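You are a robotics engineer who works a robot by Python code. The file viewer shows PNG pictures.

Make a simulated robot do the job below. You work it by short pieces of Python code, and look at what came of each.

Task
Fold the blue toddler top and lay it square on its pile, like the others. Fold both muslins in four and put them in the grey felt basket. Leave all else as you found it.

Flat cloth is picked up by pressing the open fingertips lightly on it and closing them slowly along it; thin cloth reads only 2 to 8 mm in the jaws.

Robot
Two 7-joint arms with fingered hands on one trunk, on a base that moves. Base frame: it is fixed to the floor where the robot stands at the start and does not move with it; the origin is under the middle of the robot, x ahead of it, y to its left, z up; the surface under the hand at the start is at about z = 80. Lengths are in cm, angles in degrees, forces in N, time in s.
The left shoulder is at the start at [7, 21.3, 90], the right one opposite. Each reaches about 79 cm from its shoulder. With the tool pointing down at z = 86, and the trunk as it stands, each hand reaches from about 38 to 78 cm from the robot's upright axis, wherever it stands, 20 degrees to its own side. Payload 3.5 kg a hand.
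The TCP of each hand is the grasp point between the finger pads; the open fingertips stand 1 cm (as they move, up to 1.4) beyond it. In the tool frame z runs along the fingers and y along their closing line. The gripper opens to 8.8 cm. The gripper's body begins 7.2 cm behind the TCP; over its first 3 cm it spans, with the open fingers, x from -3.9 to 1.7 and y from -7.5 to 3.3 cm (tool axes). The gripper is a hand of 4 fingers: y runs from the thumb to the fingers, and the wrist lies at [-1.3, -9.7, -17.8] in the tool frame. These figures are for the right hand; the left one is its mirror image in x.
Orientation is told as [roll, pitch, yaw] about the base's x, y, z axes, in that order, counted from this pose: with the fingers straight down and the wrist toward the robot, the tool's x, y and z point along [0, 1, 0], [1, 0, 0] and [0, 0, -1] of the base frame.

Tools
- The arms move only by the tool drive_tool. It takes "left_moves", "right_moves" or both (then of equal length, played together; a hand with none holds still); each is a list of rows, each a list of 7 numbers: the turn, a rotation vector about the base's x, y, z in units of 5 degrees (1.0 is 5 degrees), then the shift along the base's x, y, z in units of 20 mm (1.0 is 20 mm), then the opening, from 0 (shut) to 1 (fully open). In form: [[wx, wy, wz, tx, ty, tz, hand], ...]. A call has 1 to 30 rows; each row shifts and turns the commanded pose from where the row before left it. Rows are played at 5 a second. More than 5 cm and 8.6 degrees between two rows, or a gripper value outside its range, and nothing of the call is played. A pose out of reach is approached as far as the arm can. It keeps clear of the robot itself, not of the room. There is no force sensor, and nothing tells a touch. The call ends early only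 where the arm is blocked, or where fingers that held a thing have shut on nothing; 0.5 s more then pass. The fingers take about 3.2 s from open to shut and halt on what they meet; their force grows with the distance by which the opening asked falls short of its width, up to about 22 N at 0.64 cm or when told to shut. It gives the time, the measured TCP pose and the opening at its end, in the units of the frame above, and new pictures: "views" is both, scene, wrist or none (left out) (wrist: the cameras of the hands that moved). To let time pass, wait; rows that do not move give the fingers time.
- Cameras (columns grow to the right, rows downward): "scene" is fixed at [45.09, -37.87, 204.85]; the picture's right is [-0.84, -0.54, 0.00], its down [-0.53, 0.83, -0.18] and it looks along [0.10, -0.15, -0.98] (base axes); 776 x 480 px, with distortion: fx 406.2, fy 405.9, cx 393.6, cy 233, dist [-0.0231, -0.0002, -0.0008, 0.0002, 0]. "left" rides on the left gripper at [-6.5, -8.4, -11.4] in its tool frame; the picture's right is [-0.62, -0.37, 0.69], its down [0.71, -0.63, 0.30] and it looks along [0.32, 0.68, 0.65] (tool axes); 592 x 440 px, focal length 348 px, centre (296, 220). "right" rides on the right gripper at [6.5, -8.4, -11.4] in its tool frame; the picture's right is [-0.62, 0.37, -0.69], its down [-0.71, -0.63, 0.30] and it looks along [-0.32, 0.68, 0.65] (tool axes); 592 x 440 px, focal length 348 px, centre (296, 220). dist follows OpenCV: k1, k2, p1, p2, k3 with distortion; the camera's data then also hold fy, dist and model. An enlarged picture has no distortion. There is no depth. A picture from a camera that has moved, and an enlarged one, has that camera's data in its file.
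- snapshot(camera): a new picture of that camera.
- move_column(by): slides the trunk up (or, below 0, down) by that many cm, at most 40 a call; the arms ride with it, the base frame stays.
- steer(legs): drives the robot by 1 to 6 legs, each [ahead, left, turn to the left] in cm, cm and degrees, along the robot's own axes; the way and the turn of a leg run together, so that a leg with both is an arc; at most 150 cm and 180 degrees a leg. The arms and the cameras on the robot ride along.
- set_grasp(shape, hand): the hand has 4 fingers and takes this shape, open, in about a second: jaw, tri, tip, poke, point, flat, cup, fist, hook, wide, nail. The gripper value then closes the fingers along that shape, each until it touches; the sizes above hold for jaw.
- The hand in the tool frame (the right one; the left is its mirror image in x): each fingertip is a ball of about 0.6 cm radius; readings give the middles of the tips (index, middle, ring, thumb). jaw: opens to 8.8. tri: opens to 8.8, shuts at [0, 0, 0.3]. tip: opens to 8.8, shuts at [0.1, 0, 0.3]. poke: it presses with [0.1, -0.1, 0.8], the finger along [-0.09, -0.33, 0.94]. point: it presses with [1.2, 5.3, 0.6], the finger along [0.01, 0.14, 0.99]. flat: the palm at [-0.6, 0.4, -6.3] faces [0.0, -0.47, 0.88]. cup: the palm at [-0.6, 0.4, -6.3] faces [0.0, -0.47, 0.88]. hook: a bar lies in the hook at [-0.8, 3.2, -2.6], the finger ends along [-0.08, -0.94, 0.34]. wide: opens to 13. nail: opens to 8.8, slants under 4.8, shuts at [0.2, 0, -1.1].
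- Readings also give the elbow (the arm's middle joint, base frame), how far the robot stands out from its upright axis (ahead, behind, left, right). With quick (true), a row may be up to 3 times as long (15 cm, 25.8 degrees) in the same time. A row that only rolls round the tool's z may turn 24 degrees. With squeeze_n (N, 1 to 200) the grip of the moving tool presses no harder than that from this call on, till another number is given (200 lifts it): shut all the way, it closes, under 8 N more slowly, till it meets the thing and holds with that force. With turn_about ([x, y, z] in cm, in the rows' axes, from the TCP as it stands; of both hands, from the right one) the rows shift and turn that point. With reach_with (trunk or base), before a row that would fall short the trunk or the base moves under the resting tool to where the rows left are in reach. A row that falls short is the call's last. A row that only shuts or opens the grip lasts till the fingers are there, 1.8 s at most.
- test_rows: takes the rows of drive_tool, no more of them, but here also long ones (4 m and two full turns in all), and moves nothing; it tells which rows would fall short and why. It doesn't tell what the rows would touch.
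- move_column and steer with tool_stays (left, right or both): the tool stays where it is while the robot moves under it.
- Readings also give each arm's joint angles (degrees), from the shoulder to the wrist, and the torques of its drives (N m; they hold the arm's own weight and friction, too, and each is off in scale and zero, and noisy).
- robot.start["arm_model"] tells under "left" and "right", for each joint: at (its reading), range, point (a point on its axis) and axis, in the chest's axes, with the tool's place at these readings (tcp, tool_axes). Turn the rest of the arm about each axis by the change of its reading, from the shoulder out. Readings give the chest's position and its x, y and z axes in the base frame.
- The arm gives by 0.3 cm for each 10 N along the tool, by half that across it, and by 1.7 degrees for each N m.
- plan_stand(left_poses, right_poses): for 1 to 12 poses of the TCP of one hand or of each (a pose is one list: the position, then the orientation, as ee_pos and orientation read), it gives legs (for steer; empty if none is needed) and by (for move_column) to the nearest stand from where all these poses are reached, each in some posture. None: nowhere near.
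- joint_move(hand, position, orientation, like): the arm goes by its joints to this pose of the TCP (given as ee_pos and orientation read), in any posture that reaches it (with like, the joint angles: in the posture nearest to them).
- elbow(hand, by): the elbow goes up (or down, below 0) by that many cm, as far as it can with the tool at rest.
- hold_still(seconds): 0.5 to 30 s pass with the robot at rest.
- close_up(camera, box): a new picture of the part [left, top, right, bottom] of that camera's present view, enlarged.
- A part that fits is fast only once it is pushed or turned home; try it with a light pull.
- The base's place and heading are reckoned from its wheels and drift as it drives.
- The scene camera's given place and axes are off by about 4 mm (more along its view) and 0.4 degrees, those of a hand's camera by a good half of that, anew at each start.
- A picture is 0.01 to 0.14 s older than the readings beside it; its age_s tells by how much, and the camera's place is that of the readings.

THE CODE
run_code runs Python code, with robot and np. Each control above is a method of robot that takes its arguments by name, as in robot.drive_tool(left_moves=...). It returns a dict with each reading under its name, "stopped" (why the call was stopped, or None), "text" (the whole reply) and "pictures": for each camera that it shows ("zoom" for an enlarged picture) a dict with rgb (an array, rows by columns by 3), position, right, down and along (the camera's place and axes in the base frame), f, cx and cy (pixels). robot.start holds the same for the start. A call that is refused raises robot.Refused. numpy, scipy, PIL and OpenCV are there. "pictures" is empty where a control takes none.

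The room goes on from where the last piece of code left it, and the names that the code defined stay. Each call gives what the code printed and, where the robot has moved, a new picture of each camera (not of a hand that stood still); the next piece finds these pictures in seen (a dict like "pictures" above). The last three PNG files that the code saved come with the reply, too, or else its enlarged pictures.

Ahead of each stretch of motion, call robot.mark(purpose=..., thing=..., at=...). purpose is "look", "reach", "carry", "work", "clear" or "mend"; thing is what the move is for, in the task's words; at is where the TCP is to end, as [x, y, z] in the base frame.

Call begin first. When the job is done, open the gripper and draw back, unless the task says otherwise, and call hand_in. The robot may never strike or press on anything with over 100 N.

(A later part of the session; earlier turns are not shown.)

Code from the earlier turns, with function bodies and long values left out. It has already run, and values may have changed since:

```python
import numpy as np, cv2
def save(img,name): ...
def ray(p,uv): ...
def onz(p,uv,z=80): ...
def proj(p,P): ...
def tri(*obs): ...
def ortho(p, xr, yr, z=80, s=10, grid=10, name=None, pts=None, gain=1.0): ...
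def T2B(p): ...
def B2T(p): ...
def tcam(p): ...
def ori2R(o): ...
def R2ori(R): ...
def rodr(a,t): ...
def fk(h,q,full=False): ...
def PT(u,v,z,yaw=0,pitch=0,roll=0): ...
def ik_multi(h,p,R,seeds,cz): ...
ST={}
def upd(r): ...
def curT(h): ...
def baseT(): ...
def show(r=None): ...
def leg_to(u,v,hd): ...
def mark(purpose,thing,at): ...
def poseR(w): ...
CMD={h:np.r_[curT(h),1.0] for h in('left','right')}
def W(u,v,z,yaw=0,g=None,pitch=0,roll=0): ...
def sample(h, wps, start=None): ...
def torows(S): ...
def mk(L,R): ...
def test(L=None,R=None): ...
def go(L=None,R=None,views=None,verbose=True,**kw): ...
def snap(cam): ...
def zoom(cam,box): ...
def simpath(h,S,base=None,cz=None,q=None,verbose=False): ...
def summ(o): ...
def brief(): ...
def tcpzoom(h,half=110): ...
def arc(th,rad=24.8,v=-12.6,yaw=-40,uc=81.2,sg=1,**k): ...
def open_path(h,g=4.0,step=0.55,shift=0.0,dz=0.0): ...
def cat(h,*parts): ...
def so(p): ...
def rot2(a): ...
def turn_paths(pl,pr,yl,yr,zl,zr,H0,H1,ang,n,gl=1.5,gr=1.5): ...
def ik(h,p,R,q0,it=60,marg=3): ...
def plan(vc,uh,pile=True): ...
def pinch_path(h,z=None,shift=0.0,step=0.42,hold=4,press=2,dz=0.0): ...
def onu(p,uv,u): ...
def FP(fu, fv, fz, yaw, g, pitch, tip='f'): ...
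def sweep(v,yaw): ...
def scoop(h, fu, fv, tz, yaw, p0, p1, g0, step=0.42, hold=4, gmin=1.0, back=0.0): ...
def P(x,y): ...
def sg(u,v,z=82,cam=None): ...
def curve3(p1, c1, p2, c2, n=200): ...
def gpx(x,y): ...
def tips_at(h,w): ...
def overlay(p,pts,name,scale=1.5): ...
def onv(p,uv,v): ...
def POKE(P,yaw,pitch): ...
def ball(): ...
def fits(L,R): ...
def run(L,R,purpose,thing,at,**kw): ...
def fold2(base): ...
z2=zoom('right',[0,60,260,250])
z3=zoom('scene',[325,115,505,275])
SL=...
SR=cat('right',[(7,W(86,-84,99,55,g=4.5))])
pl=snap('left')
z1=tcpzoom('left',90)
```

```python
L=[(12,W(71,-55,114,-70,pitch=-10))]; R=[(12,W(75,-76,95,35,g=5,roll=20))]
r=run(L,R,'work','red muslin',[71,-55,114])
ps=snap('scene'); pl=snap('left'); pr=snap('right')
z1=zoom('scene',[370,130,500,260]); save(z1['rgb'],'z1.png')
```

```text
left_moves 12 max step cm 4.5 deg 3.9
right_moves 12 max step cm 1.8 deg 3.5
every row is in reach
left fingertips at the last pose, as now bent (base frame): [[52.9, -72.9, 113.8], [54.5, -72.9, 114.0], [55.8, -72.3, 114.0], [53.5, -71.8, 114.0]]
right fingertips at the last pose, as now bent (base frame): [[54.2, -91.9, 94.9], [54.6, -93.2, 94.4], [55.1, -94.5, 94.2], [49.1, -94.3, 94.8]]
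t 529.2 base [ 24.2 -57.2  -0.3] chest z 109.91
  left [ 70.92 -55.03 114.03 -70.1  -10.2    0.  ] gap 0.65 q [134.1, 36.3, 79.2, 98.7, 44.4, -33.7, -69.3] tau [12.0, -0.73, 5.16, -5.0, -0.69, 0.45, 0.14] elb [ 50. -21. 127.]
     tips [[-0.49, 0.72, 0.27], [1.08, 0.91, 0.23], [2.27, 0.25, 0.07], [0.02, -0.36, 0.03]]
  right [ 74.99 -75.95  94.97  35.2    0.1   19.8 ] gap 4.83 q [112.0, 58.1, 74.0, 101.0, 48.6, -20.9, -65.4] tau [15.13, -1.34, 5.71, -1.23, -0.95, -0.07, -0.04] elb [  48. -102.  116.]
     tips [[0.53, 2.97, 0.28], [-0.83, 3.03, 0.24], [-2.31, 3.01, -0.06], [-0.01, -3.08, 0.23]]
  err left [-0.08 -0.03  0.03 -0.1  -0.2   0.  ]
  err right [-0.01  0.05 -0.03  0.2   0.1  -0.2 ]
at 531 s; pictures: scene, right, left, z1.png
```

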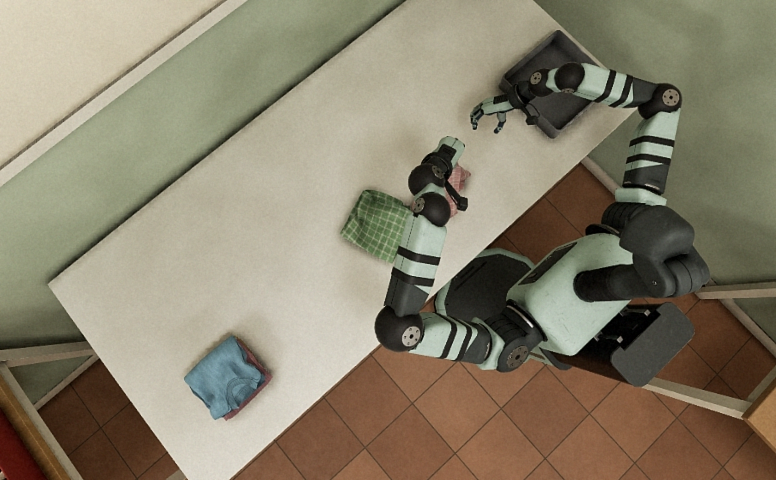

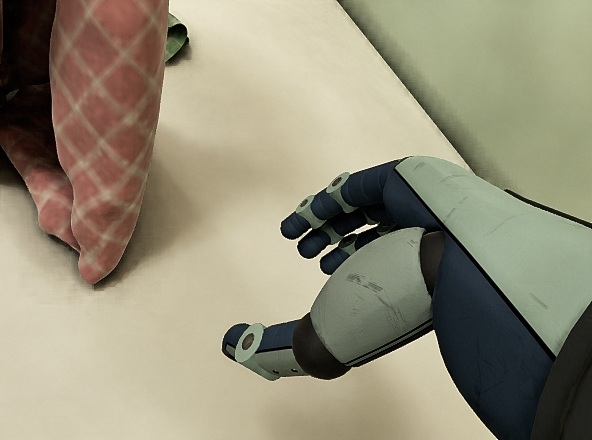

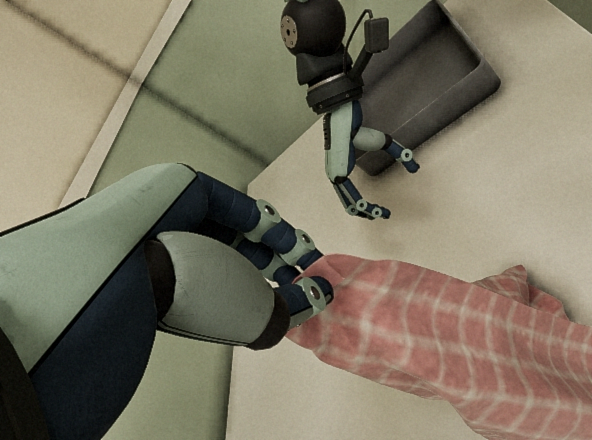

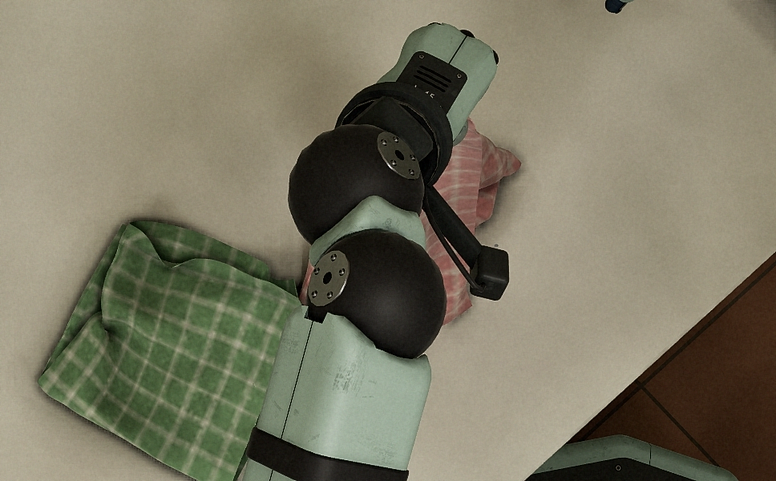

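```python
z1=zoom('right',[0,0,230,300]); save(np.clip(z1['rgb']*1.3,0,255).astype(np.uint8),'z1.png')
z2=zoom('right',[20,180,170,300]); save(np.clip(z2['rgb']*1.3,0,255).astype(np.uint8),'z2.png')
z3=zoom('left',[270,230,592,440]); save(z3['rgb'],'z3.png')
print(tri((pr,(95,283)),(pl,(524,265))))
```

```text
(array([ 69.64, -68.25,  81.44]), [0.31, 0.31])
at 531 s; pictures: z1.png, z2.png, z3.png
```

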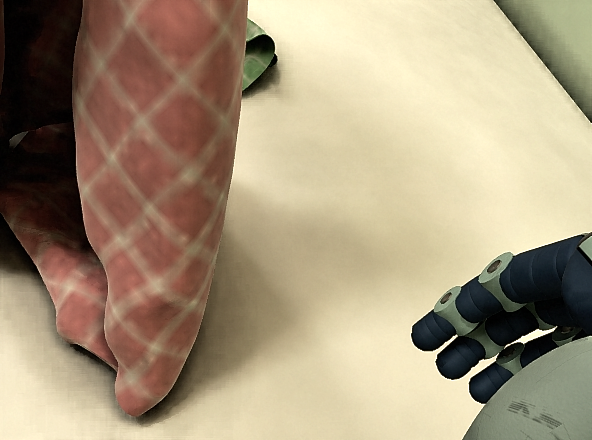

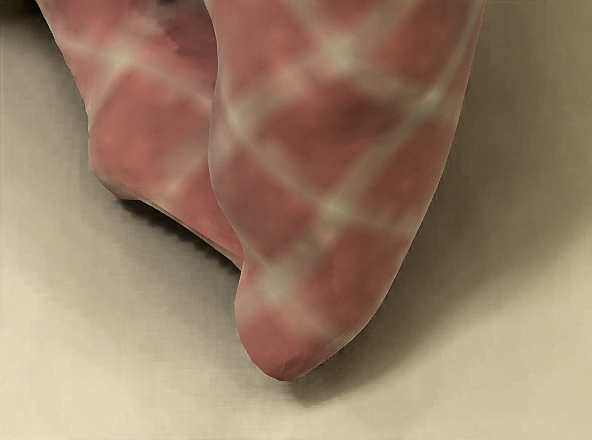

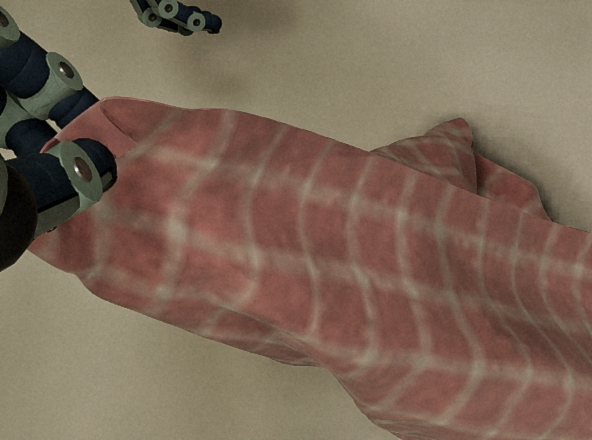

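```python
L=[(11,W(62,-64,104,-25,pitch=-15))]; R=[(11,W(82,-76,97,70,g=4.5,roll=0))]
r=run(L,R,'work','red muslin',[62,-64,104])
ps=snap('scene'); pl=snap('left'); pr=snap('right')
z1=zoom('scene',[370,130,500,260]); save(z1['rgb'],'z1.png')
```

```text
left_moves 11 max step cm 2.2 deg 6.2
right_moves 11 max step cm 1.0 deg 5.5
every row is in reach
left fingertips at the last pose, as now bent (base frame): [[42.6, -79.2, 103.9], [43.7, -78.2, 104.1], [44.1, -76.8, 104.0], [42.1, -78.2, 103.9]]
right fingertips at the last pose, as now bent (base frame): [[59.9, -92.6, 96.7], [61.0, -93.4, 96.7], [62.2, -94.1, 97.0], [56.7, -97.8, 96.8]]
t 533.5 base [ 24.2 -57.2  -0.3] chest z 109.88
  left [ 61.91 -64.11 104.02 -25.2  -15.2    0.1 ] gap 0.65 q [142.9, 6.5, 84.0, 130.6, 67.4, 11.8, 16.1] tau [8.39, 4.44, 3.26, -5.06, 0.5, 0.78, 0.1] elb [ 50. -35. 133.]
     tips [[-0.49, 0.72, 0.27], [1.08, 0.91, 0.23], [2.27, 0.25, 0.07], [0.02, -0.36, 0.03]]
  right [ 82.03 -76.04  96.96  69.8   -0.1   -0.2 ] gap 4.55 q [117.7, 37.6, 61.7, 73.6, 47.1, -41.5, -107.0] tau [18.67, -1.07, 5.03, -1.95, -0.66, -0.03, 0.06] elb [ 54. -95. 120.]
     tips [[0.49, 2.89, 0.31], [-0.91, 2.9, 0.32], [-2.29, 2.93, 0.01], [0.03, -3.0, 0.17]]
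  err left [-0.09 -0.11  0.02 -0.2  -0.2   0.1 ]
  err right [ 0.03 -0.04 -0.04 -0.2  -0.1  -0.2 ]
at 534 s; pictures: scene, right, left, z1.png
```

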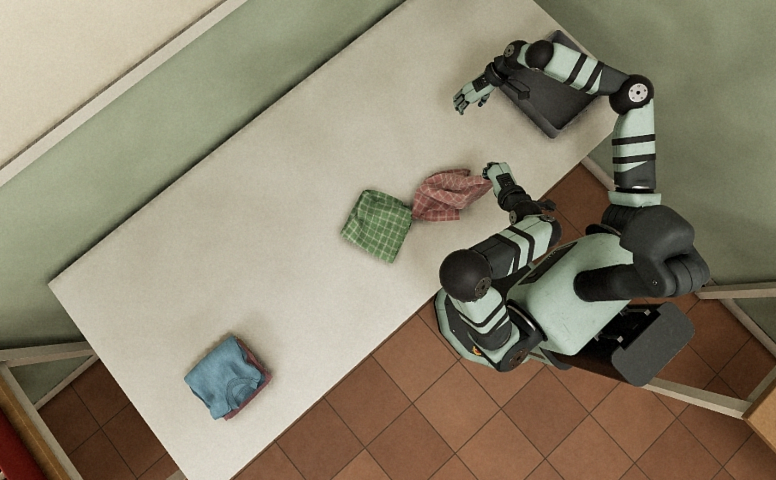

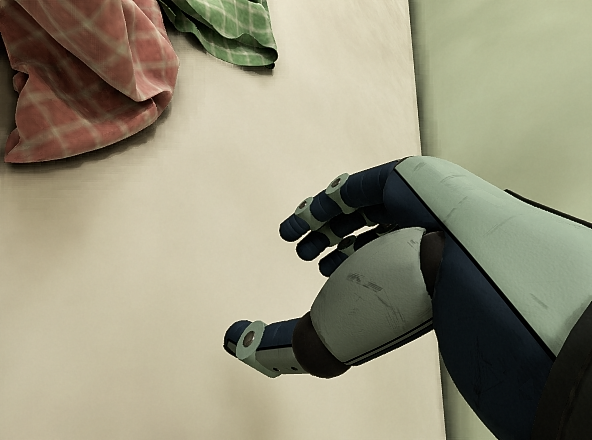

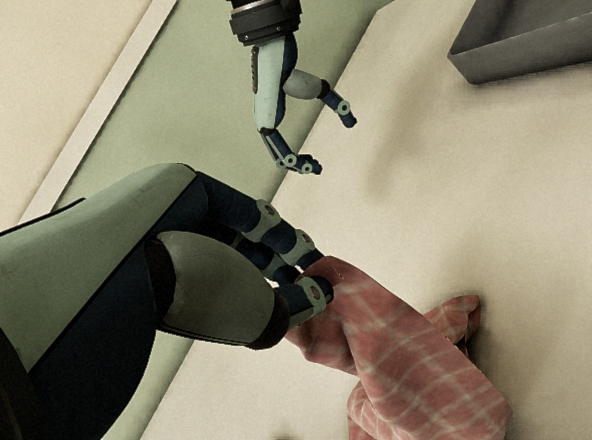

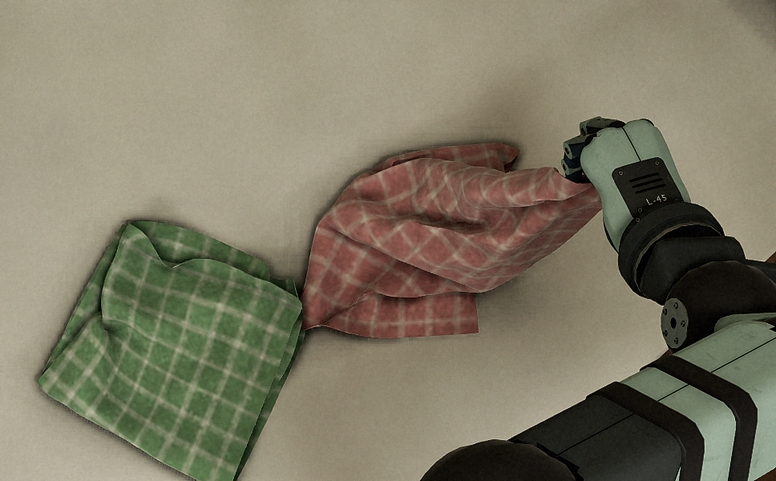

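```python
brief()
p=snap('scene')
save(p['rgb'],'s.png')
ortho(so(p),(45,110),(-100,-10),z=80.5,s=10,name='o.png')
import inspect
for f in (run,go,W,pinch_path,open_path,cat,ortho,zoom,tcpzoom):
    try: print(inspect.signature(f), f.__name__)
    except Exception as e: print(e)
```

```text
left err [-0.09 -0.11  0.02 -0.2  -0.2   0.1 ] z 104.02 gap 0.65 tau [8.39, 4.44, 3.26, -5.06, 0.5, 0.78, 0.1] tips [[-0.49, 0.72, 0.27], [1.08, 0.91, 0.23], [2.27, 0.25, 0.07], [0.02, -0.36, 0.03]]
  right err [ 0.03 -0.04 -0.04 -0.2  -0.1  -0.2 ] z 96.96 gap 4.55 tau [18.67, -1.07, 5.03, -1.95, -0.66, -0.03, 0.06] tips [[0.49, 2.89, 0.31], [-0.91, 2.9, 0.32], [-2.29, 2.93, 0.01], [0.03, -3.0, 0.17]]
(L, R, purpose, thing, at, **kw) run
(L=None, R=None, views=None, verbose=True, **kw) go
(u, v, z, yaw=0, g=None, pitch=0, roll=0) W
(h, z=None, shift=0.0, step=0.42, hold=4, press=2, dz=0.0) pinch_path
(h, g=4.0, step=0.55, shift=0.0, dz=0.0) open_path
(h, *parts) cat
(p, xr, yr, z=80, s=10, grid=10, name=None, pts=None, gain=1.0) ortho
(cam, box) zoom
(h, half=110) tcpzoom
at 534 s; pictures: s.png, o.png
```

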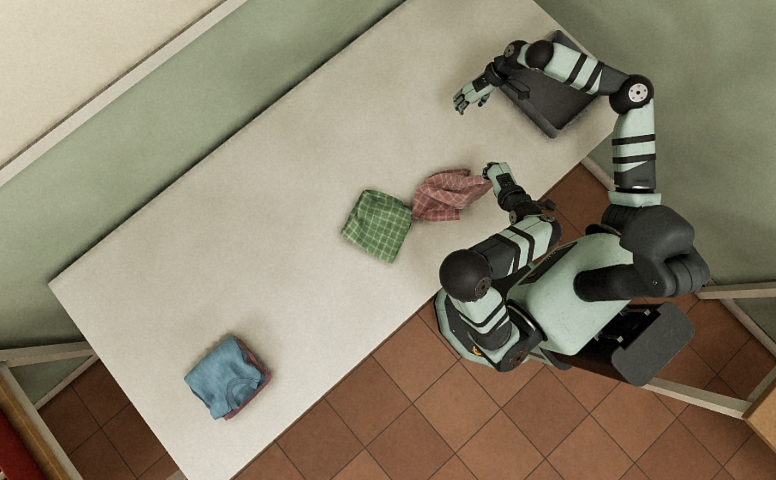

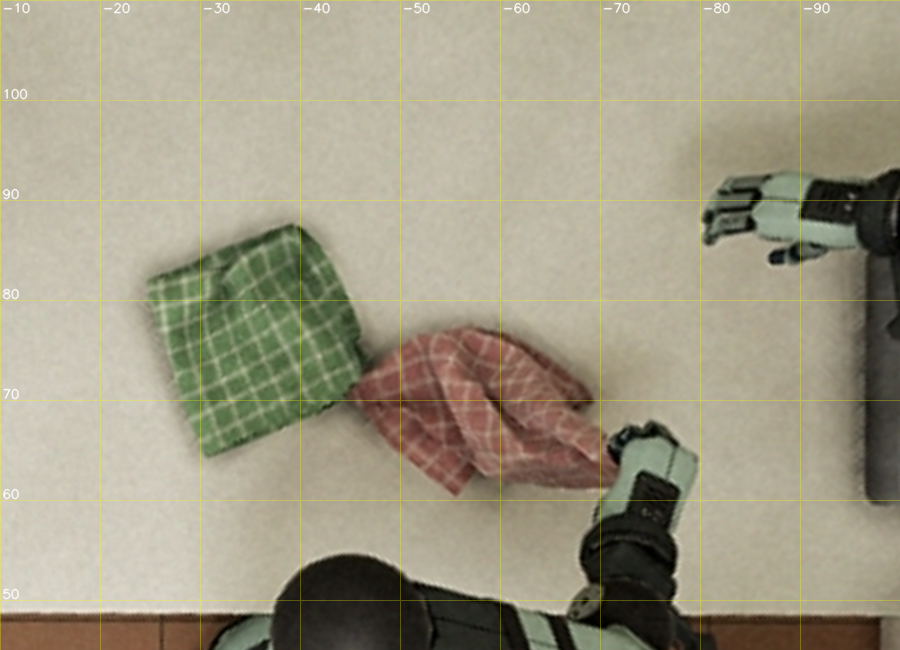

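```python
z=zoom('scene',[395,150,515,240])
save(z['rgb'],'z.png')
pl=snap('left'); pr=snap('right')
save(pl['rgb'],'l.png'); save(pr['rgb'],'r.png')
```

```text
at 534 s; pictures: z.png, l.png, r.png
```

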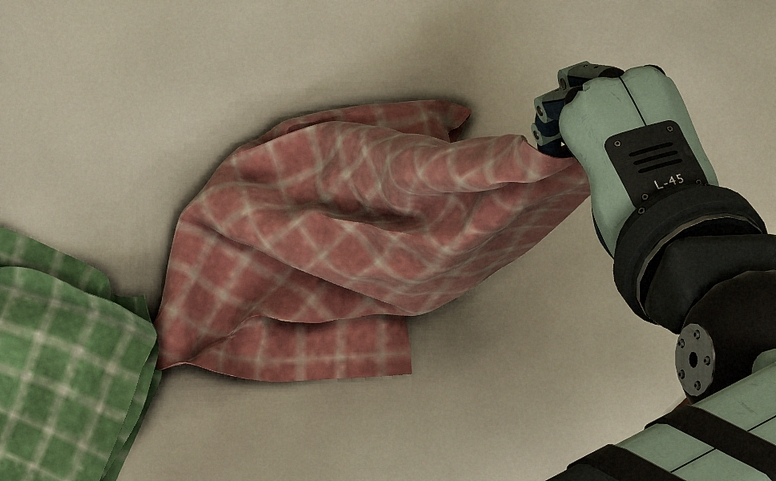

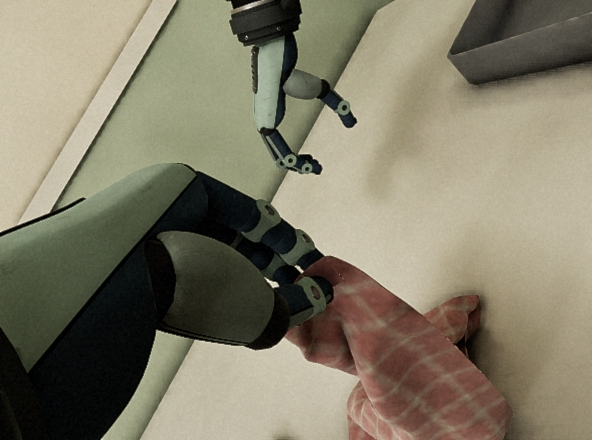

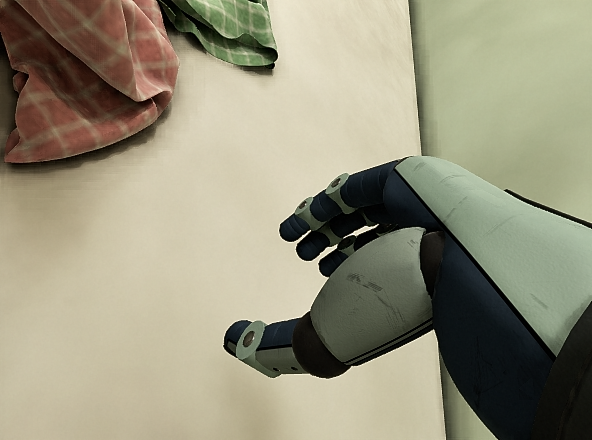

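```python
a=zoom('right',[0,0,240,180]); save(a['rgb'],'a.png')
b=zoom('left',[330,270,560,440]); save(b['rgb'],'b.png')
c=zoom('scene',[440,160,500,205]); save(c['rgb'],'c.png')
```

```text
at 534 s; pictures: a.png, b.png, c.png
```

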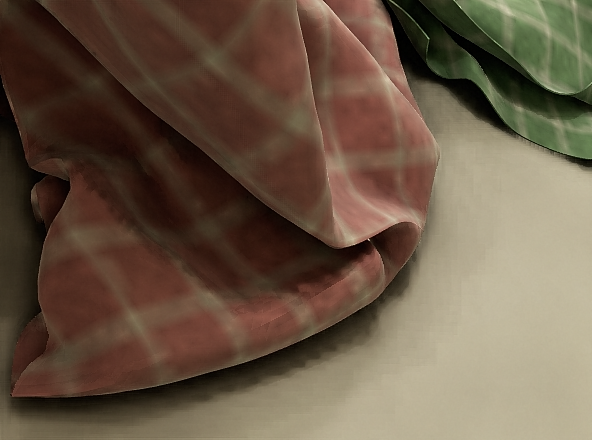

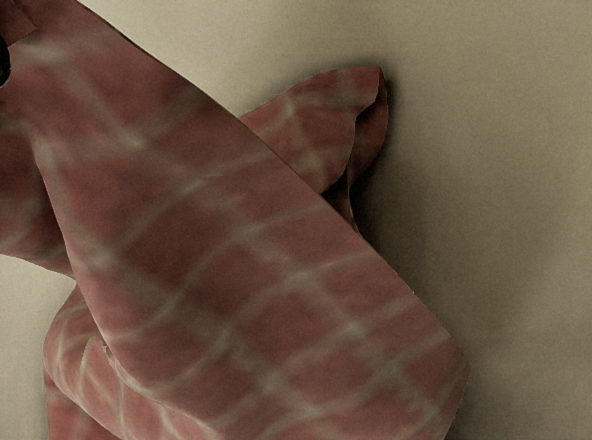

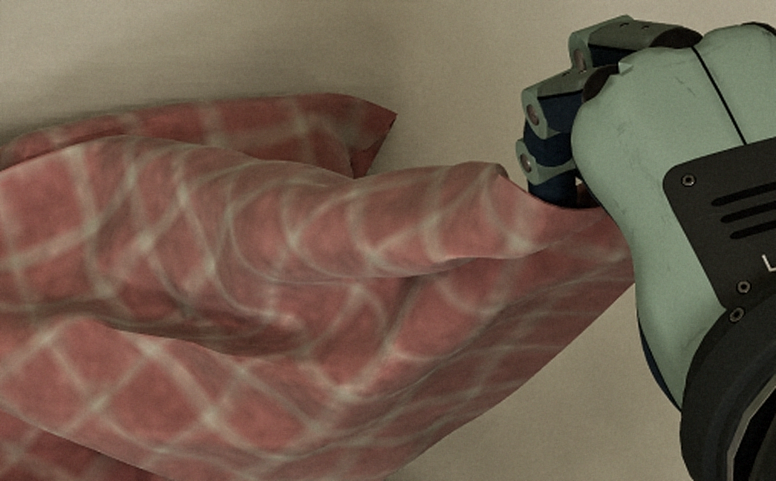

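```python
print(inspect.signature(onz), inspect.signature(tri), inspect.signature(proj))
for nm,uv in (('foot',(13,396)),('lump',(38,205)),('hem a',(30,160)),('hem b',(72,185)),('under',(14,340))):
    print(nm,[np.round(onz(a,uv,zz),1) for zz in (80.5,82,84)])
print('foot tri',tri((a,(13,396)),(b,(381,67))))
print(onz(so(c),(396,115),81), onz(so(z),(411,374),80.3), onz(so(z),(160,366),80.5))
print(curT('left'),curT('right'),baseT())
```

```text
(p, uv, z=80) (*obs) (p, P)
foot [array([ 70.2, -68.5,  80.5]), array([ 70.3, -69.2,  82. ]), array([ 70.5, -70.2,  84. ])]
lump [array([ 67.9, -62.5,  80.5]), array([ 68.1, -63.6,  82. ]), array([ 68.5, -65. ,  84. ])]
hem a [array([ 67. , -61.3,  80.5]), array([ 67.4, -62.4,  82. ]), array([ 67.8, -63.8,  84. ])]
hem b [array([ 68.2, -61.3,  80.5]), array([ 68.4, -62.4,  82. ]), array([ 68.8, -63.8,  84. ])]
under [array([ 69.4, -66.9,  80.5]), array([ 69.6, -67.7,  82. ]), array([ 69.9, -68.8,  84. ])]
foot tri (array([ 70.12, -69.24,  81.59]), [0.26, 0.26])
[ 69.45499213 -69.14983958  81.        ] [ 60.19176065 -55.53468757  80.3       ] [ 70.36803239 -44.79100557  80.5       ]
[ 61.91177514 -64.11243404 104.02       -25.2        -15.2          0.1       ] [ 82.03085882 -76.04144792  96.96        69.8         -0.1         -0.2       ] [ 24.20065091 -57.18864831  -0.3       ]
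at 534 s; pictures: none, as the robot has not moved
```

```python
r=run([W(60.5,-45,107,-15,0,-15)],None,'carry','red muslin',None) if False else None
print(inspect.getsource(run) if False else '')
import dis
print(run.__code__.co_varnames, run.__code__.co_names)
print(CMD)
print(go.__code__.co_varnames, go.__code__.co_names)
print(W(1,2,3,4,5,6,7))
```

```text
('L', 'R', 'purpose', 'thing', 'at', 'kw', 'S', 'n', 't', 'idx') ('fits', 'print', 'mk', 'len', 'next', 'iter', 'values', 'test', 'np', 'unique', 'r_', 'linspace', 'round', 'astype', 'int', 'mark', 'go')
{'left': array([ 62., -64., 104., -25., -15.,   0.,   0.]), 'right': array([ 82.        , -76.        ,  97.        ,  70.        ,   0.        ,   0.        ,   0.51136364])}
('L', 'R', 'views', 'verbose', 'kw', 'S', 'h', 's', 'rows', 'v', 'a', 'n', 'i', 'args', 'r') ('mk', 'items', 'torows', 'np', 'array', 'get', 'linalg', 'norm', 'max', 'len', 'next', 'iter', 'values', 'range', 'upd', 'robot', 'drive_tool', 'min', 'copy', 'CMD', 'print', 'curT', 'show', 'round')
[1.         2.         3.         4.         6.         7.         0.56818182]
at 534 s; pictures: none, as the robot has not moved
```

```python
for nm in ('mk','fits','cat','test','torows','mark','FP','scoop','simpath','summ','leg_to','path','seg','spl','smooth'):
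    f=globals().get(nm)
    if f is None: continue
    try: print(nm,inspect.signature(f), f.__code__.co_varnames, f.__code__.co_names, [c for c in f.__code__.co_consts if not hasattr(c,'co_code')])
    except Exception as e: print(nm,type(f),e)
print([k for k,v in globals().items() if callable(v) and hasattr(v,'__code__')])
dis.dis(mk)
```

```text
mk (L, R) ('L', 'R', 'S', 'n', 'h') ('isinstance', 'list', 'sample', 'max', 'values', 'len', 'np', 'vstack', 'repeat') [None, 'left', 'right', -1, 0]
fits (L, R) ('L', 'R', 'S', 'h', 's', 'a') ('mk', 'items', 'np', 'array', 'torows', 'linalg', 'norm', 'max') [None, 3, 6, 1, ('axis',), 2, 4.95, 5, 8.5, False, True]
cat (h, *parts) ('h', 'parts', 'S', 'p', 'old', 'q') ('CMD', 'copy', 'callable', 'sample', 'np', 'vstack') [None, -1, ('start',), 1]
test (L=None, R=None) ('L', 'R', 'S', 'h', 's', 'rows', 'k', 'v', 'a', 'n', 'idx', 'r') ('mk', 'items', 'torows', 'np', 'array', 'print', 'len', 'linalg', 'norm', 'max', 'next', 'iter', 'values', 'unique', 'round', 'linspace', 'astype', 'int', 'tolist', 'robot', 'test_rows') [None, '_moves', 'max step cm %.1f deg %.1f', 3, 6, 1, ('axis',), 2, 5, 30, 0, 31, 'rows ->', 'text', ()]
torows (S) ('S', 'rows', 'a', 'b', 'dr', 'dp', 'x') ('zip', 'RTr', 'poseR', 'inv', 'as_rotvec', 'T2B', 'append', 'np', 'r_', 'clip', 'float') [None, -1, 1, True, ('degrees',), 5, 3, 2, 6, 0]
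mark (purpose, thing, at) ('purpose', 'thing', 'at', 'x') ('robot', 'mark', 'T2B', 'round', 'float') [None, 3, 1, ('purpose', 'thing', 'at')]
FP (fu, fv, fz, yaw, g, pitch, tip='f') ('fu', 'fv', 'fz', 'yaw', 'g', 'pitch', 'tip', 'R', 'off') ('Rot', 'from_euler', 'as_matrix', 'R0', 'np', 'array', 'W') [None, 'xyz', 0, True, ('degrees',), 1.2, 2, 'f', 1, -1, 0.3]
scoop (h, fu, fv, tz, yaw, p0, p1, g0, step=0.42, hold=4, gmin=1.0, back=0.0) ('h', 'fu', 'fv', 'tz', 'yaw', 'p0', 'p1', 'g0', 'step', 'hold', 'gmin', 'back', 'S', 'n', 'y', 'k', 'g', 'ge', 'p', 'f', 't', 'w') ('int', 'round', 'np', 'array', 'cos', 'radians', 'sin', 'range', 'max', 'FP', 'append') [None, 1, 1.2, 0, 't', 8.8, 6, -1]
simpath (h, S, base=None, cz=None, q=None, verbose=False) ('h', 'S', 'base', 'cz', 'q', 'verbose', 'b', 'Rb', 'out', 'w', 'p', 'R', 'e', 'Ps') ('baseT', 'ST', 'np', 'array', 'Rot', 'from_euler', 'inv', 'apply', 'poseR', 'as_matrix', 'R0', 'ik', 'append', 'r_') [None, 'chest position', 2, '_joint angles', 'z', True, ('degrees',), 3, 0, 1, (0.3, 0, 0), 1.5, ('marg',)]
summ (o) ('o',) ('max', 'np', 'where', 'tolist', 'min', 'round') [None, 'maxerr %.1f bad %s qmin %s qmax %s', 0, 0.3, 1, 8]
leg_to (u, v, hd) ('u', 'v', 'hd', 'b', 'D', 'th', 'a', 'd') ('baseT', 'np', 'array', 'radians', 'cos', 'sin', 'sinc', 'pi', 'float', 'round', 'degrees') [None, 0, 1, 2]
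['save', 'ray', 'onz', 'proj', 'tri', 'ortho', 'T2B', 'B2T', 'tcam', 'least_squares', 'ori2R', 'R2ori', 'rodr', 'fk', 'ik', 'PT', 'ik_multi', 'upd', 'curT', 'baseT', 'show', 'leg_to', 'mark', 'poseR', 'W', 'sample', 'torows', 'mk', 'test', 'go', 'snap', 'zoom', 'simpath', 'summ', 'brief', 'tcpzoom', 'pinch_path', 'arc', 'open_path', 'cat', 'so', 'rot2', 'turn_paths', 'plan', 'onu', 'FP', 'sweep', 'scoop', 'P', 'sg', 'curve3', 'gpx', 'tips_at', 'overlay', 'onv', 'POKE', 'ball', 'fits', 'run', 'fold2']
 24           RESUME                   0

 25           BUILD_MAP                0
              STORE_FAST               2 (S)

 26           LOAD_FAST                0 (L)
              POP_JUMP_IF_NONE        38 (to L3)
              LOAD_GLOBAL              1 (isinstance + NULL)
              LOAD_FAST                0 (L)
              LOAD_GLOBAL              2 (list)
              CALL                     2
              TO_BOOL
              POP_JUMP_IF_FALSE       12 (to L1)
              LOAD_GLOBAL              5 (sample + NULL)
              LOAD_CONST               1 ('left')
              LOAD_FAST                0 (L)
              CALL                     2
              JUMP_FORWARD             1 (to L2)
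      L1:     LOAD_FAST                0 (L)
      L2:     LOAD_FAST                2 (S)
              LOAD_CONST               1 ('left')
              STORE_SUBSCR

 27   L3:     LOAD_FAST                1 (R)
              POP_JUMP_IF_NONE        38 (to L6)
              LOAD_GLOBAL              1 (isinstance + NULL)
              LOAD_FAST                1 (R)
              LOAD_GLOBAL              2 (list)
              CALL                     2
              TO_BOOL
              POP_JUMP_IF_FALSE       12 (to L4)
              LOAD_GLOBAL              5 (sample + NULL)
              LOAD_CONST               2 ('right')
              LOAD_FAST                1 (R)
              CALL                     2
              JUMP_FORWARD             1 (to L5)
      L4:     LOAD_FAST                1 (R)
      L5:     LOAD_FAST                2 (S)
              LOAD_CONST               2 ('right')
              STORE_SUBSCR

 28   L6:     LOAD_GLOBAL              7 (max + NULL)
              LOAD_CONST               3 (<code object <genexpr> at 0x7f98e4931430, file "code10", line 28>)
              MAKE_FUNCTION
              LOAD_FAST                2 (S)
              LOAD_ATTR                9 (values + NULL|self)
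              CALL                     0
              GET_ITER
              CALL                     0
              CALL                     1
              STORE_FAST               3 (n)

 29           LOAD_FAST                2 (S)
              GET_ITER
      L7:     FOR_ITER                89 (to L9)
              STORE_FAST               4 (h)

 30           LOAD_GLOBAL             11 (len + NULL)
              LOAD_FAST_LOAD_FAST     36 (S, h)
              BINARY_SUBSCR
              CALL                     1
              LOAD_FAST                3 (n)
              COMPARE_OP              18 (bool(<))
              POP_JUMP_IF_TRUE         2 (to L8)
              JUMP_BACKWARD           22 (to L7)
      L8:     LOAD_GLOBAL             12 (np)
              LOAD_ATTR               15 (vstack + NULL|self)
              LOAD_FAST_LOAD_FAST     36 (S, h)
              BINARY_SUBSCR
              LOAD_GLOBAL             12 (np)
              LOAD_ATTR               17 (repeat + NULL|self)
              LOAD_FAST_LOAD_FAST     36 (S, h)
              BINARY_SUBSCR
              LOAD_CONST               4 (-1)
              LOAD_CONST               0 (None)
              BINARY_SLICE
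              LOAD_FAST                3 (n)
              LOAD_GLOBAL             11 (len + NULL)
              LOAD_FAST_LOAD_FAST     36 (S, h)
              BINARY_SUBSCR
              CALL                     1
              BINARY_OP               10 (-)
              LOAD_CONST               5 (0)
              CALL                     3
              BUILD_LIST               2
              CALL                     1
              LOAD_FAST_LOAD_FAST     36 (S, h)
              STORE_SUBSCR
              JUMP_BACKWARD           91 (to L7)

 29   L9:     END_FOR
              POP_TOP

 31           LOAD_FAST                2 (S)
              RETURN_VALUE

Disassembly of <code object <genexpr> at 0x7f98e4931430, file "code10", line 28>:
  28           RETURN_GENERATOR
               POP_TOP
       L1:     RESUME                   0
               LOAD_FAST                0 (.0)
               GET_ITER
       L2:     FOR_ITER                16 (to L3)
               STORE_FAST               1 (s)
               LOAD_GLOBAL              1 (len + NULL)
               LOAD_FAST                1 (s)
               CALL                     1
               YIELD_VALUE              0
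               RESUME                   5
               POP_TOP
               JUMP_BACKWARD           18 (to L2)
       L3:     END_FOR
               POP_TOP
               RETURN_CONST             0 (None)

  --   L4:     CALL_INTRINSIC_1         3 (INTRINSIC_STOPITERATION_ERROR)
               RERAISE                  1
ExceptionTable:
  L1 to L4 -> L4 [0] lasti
at 534 s; pictures: none, as the robot has not moved
```

```python
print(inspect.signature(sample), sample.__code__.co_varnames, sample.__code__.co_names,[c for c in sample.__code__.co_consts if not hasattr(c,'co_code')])
for arg in ([W(60.5,-45,107,-15,0,-15)],[(W(60.5,-45,107,-15,0,-15),8)],[(8,W(60.5,-45,107,-15,0,-15))]):
    try:
        print(np.round(sample('left',arg),1))
    except Exception as e: print('ERR',e)
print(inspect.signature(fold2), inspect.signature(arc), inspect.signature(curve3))
```

```text
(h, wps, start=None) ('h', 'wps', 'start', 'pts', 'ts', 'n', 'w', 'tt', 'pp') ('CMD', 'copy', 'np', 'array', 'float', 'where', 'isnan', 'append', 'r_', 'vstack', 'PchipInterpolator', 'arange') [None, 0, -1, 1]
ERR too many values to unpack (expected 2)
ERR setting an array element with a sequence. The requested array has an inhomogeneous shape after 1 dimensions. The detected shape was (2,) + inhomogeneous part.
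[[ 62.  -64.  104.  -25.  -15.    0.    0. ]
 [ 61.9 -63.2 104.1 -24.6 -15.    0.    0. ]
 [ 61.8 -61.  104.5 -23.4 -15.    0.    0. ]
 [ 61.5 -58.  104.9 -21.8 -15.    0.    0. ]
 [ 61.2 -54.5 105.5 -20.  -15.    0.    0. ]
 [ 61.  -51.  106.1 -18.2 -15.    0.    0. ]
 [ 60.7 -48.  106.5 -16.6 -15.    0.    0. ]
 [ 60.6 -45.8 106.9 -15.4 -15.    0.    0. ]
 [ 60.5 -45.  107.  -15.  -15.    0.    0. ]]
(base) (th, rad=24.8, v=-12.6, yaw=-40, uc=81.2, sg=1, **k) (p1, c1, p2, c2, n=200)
at 534 s; pictures: none, as the robot has not moved
```

```python
r=run([(12,W(60.5,-45,107,-15,0,-15))],None,'carry','red muslin',[60.5,-45,107])
z=zoom('scene',[360,150,500,260]); save(z['rgb'],'z.png')
a=zoom('right',[0,0,320,240]); save(a['rgb'],'a.png')
```

```text
left_moves 12 max step cm 2.4 deg 1.2
left hand would fall short: row 7, 8, 9, 10, 11 (row 7: joint 4 at its end (1 is at the shoulder); short by 2.5 cm and 1.0 degrees; the last pose is in reach with the trunk moved by -10.0 cm; with reach_with the robot looks for a place from which the rows are in reach)
left fingertips at the last pose, as now bent (base frame): [[46.4, -60.4, 106.9], [47.3, -59.2, 107.1], [47.5, -57.8, 107.0], [45.8, -59.5, 106.9]]
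SHORT
at 534 s; pictures: scene, z.png, a.png
```

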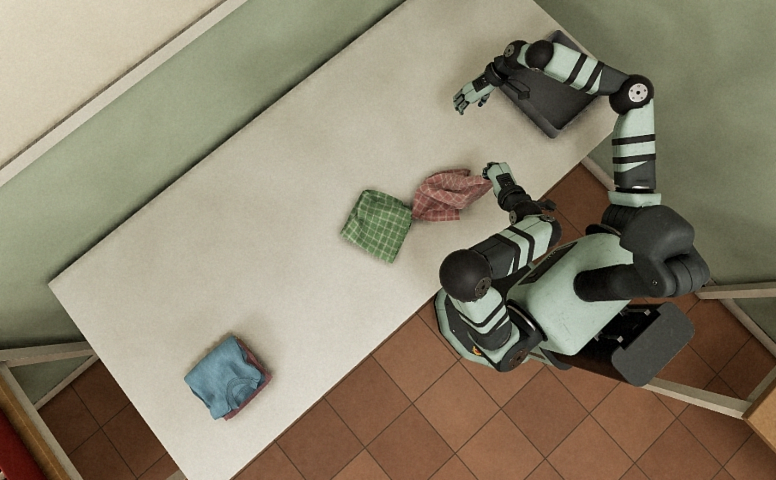

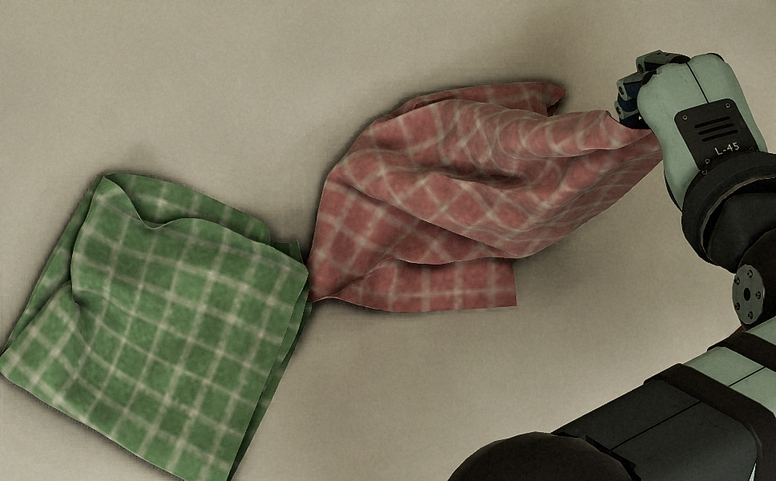

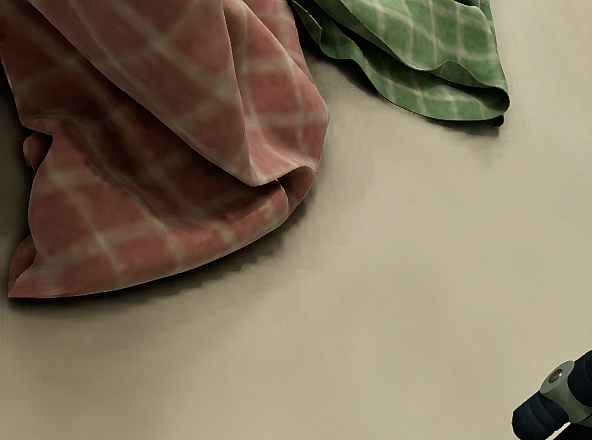

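```python
print(ST['text'] if 'text' in ST else ST.keys())
th=np.radians(20); n=np.array([np.cos(th),np.sin(th)]); e=np.array([np.sin(th),-np.cos(th)])
rl=np.array([70.5,-45.3])
def RP(a,b): return rl+a*n+b*e   # a: away, b: to the right
def foldpath(b,yaw):
    pts=[(-3,116,-10),(0,112,-10),(29,87.5,-38),(23,92,-30),(14,90,-20),(8,85.5,-10),(4,83,0)]
    return np.array([W(*RP(a,b),z,yaw,0,p) for a,z,p in pts])
for base in [(24,-50,20),(24,-45,10),(24,-42,15),(22,-50,20),(24,-39,0)]:
  for cz in (110,118,125):
    out=[]
    for h,b in (('left',-12),('right',18.5)):
        P_=foldpath(b,20)
        S=sample(h,[(3,w) for w in P_[1:]],start=P_[0])
        out.append(summ(simpath(h,S,base=np.array(base,float),cz=cz)))
    print(base,cz,out)
```

```text
dict_keys(['stopped', 'time_s', 'left_ee_pos', 'left_orientation', 'left_finger_gap', 'left_shape', 'left_fingertips', 'left_joint angles', 'left_joint torques', 'left_elbow', 'right_ee_pos', 'right_orientation', 'right_finger_gap', 'right_shape', 'right_fingertips', 'right_joint angles', 'right_joint torques', 'right_elbow', 'trunk travel left (down, up)', 'robot x, y, heading', 'stands out', 'chest position', 'chest axes', 'arm_model', "left joints allow a turn about the tool's z of", "right joints allow a turn about the tool's z of", 'right hand out of reach, approached as far as the arm can', 'stopped in row 4 (left hand)', 'stopped in row 5 (right hand)'])
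(24, -50, 20) 110 ['maxerr 0.0 bad [] qmin [ 99. -11.  33.  54.  27. -16. -11.] qmax [157.  10.  79. 109.  78.  36.  11.]', 'maxerr 0.3 bad [] qmin [ 95.  40.  44.  69. -10. -12. -63.] qmax [168.  64.  61. 120.  82.  30. -36.]']
(24, -50, 20) 118 ['maxerr 0.0 bad [] qmin [ 85. -15.  26.  39.  22.  -5. -12.] qmax [150.   9.  77. 120.  75.  41.  21.]', 'maxerr 0.0 bad [] qmin [ 82.  34.  42.  55. -18.  -2. -65.] qmax [159.  72.  64. 132.  82.  34. -31.]']
(24, -50, 20) 125 ['maxerr 14.8 bad [6, 8, 9, 10, 11, 12, 13, 14, 15, 16, 17, 18] qmin [  57.  -22. -146.    4.  -65.  -18.  -52.] qmax [143.   4.  73. 126.  73.  41. 170.]', 'maxerr 0.0 bad [] qmin [ 65.  25.  49.  32. -23.  11. -72.] qmax [137.  79.  75. 139.  80.  35. -31.]']
(24, -45, 10) 110 ['maxerr 0.0 bad [] qmin [105.  -8.  29.  68.  39. -21.   7.] qmax [162.   9.  78. 113.  82.  40.  29.]', 'maxerr 0.0 bad [] qmin [ 88.  30.  53.  57.  -8. -11. -68.] qmax [151.  61.  78. 112.  82.  23. -45.]']
(24, -45, 10) 118 ['maxerr 0.0 bad [] qmin [ 92. -12.  22.  55.  36. -11.   8.] qmax [155.   7.  76. 123.  78.  41.  32.]', 'maxerr 0.0 bad [] qmin [ 74.  23.  54.  39. -16.  -1. -72.] qmax [142.  69.  77. 124.  76.  27. -42.]']
(24, -45, 10) 125 ['maxerr 0.0 bad [] qmin [ 76. -15.  15.  35.  30.  -1.   6.] qmax [148.   2.  72. 129.  76.  45.  43.]', 'maxerr 1.2 bad [6] qmin [ 65. -21. -49.  13. -37.   9. -76.] qmax [132.  74.  74. 130.  69.  49.  42.]']
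(24, -42, 15) 110 ['maxerr 0.0 bad [] qmin [101. -18.  30.  56.  40. -21.   4.] qmax [160.   0.  81. 105.  80.  35.  24.]', 'maxerr 0.6 bad [0] qmin [ 93.  41.  41.  64. -13. -13. -67.] qmax [168.  70.  61. 114.  82.  21. -51.]']
(24, -42, 15) 118 ['maxerr 0.0 bad [] qmin [ 86. -21.  23.  41.  35. -12.   2.] qmax [154.  -2.  79. 115.  77.  41.  31.]', 'maxerr 0.0 bad [] qmin [ 79.  35.  39.  50. -21.  -3. -70.] qmax [157.  80.  67. 125.  82.  24. -49.]']
(24, -42, 15) 125 ['maxerr 0.0 bad [] qmin [ 61. -21.  28.  11.   1.  -2. -55.] qmax [147.   0.  75. 120.  75.  60.  40.]', 'maxerr 0.0 bad [] qmin [ 58.  19.  14.  12. -27.  -5. -74.] qmax [138.  88.  75. 132.  77.  26. -44.]']
(22, -50, 20) 110 ['maxerr 0.0 bad [] qmin [ 95. -13.  33.  43.  25. -15. -15.] qmax [155.   9.  78. 105.  77.  32.   7.]', 'maxerr 0.0 bad [] qmin [ 93.  37.  45.  61.  -9. -11. -61.] qmax [165.  63.  62. 116.  82.  27. -39.]']
(22, -50, 20) 118 ['maxerr 0.0 bad [] qmin [ 73. -19.  18.  14.  18.  -4. -22.] qmax [148.   8.  76. 115.  74.  36.  17.]', 'maxerr 0.0 bad [] qmin [ 78.  30.  46.  45. -16.   1. -66.] qmax [150.  72.  71. 127.  82.  31. -35.]']
(22, -50, 20) 125 ['maxerr 12.7 bad [6, 7] qmin [ 55. -20.  30.   4.   2.   6. -50.] qmax [141.  11.  82. 121.  72.  58.  26.]', 'maxerr 10.7 bad [6, 7, 8, 9, 10, 11, 12, 13, 14] qmin [  23.   12.   55.    4.  -11.  -16. -147.] qmax [135.  78. 146. 134.  78.  38. -35.]']
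(24, -39, 0) 110 ['maxerr 0.0 bad [] qmin [108.  -9.  23.  75.  52. -27.  23.] qmax [166.   4.  74. 115.  82.  38.  44.]', 'maxerr 0.0 bad [] qmin [ 82.  17.  58.  35.  -7. -14. -73.] qmax [145.  56.  76. 103.  73.  14. -56.]']
(24, -39, 0) 118 ['maxerr 0.0 bad [] qmin [ 95. -12.  17.  63.  49. -18.  27.] qmax [158.   3.  75. 123.  81.  40.  45.]', 'maxerr 1.2 bad [6] qmin [  59.    8.   66.   16.   -0.  -12. -113.] qmax [136.  64. 111. 114.  66.  24. -55.]']
(24, -39, 0) 125 ['maxerr 0.0 bad [] qmin [ 80. -16.  10.  46.  45.  -9.  25.] qmax [151.  -2.  72. 129.  79.  41.  53.]', 'maxerr 35.1 bad [6, 7] qmin [  45.    0.  -31.    4.  -29.   -4. -127.] qmax [127.  69. 118. 120.  59.  26.  19.]']
at 534 s; pictures: none, as the robot has not moved
```

```python
print(ST['stands out'], ST['chest position'], ST['trunk travel left (down, up)'], ST['left_joint angles'], ST['right_joint angles'])
print({k:[(j['range']) for j in v['joints']] if 'joints' in v else v.keys() for k,v in robot.start['arm_model'].items() if isinstance(v,dict)})
print(leg_to(24,-45,10))
c=zoom('scene',[400,220,720,420]); save(c['rgb'],'c.png')
```

```text
[63.0, 26.0, 28.0, 45.0] [8.35, -61.66, 109.88] [-66.2, 17.8] [142.9, 6.5, 84.0, 130.6, 67.4, 11.8, 16.1] [117.7, 37.6, 61.7, 73.6, 47.1, -41.5, -107.0]
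{'left': dict_keys(['at', 'range', 'point', 'axis', 'slides', 'tcp', 'tool_axes']), 'right': dict_keys(['at', 'range', 'point', 'axis', 'slides', 'tcp', 'tool_axes'])}
[0.8, 12.2, 10.3]
at 534 s; pictures: c.png
```

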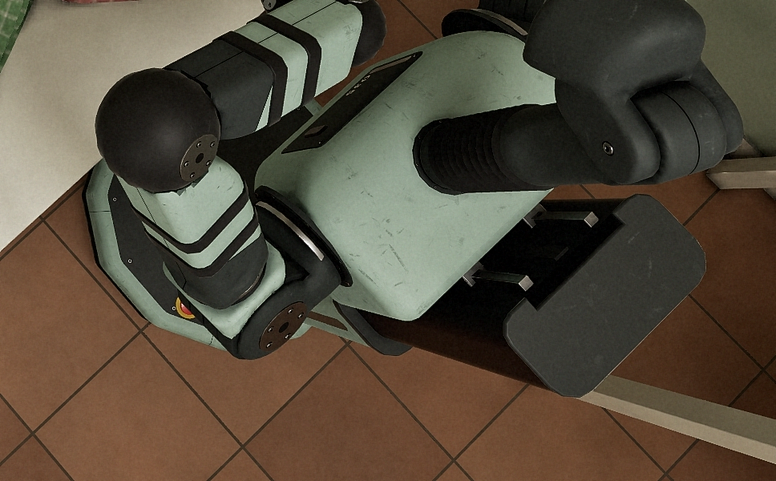

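```python
lg=leg_to(24,-45,12); print(lg)
mark('carry','red muslin',[62.3,-43.7,104])
r=upd(robot.steer(legs=[lg],tool_stays='right'))
print(ST['stopped'],baseT(),curT('left'),curT('right'))
for h in CMD: CMD[h][:6]=curT(h)
z=zoom('scene',[360,150,500,260]); save(z['rgb'],'z.png')
a=zoom('right',[0,0,320,240]); save(a['rgb'],'a.png')
```

```text
[1.0, 12.2, 12.3]
None [ 23.69961056 -45.05646967  12.2       ] [ 62.20621482 -43.52485999 104.03       -12.7        -15.2          0.2       ] [ 82.09309322 -75.74374525  97.04        70.          -0.1         -0.2       ]
at 537 s; pictures: scene, left, z.png, a.png
```

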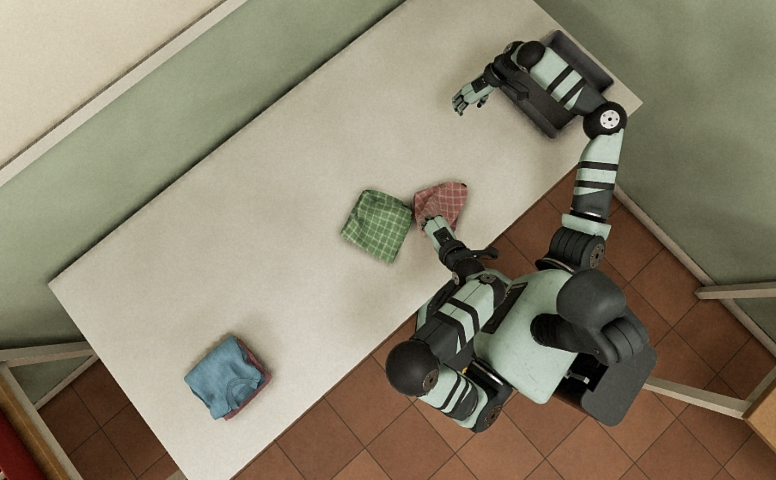

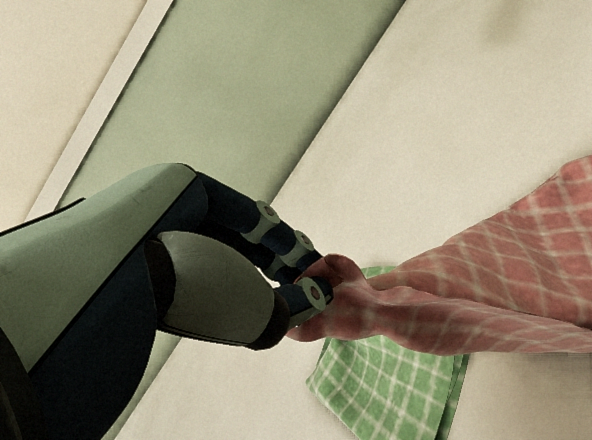

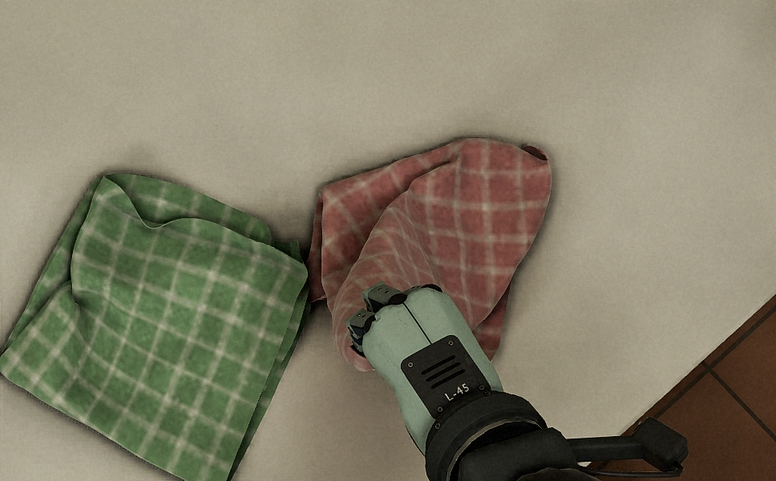

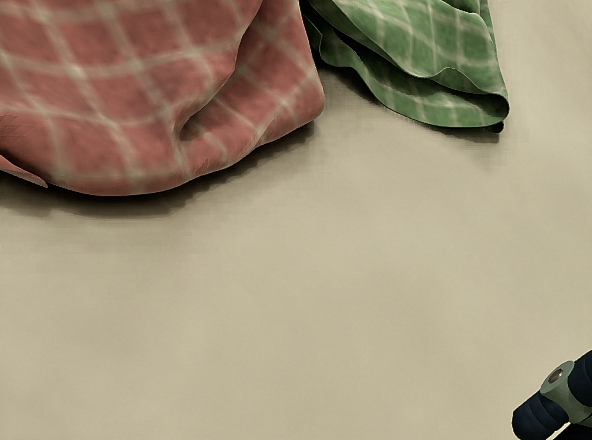

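```python
c=zoom('scene',[435,168,483,204]); save(c['rgb'],'c.png')
a=zoom('right',[0,40,120,130]); save(a['rgb'],'a.png')
p=snap('scene'); ortho(so(z),(50,95),(-75,-20),z=80.5,s=14,grid=5,name='o.png')
```

```text
at 537 s; pictures: c.png, a.png, o.png
```

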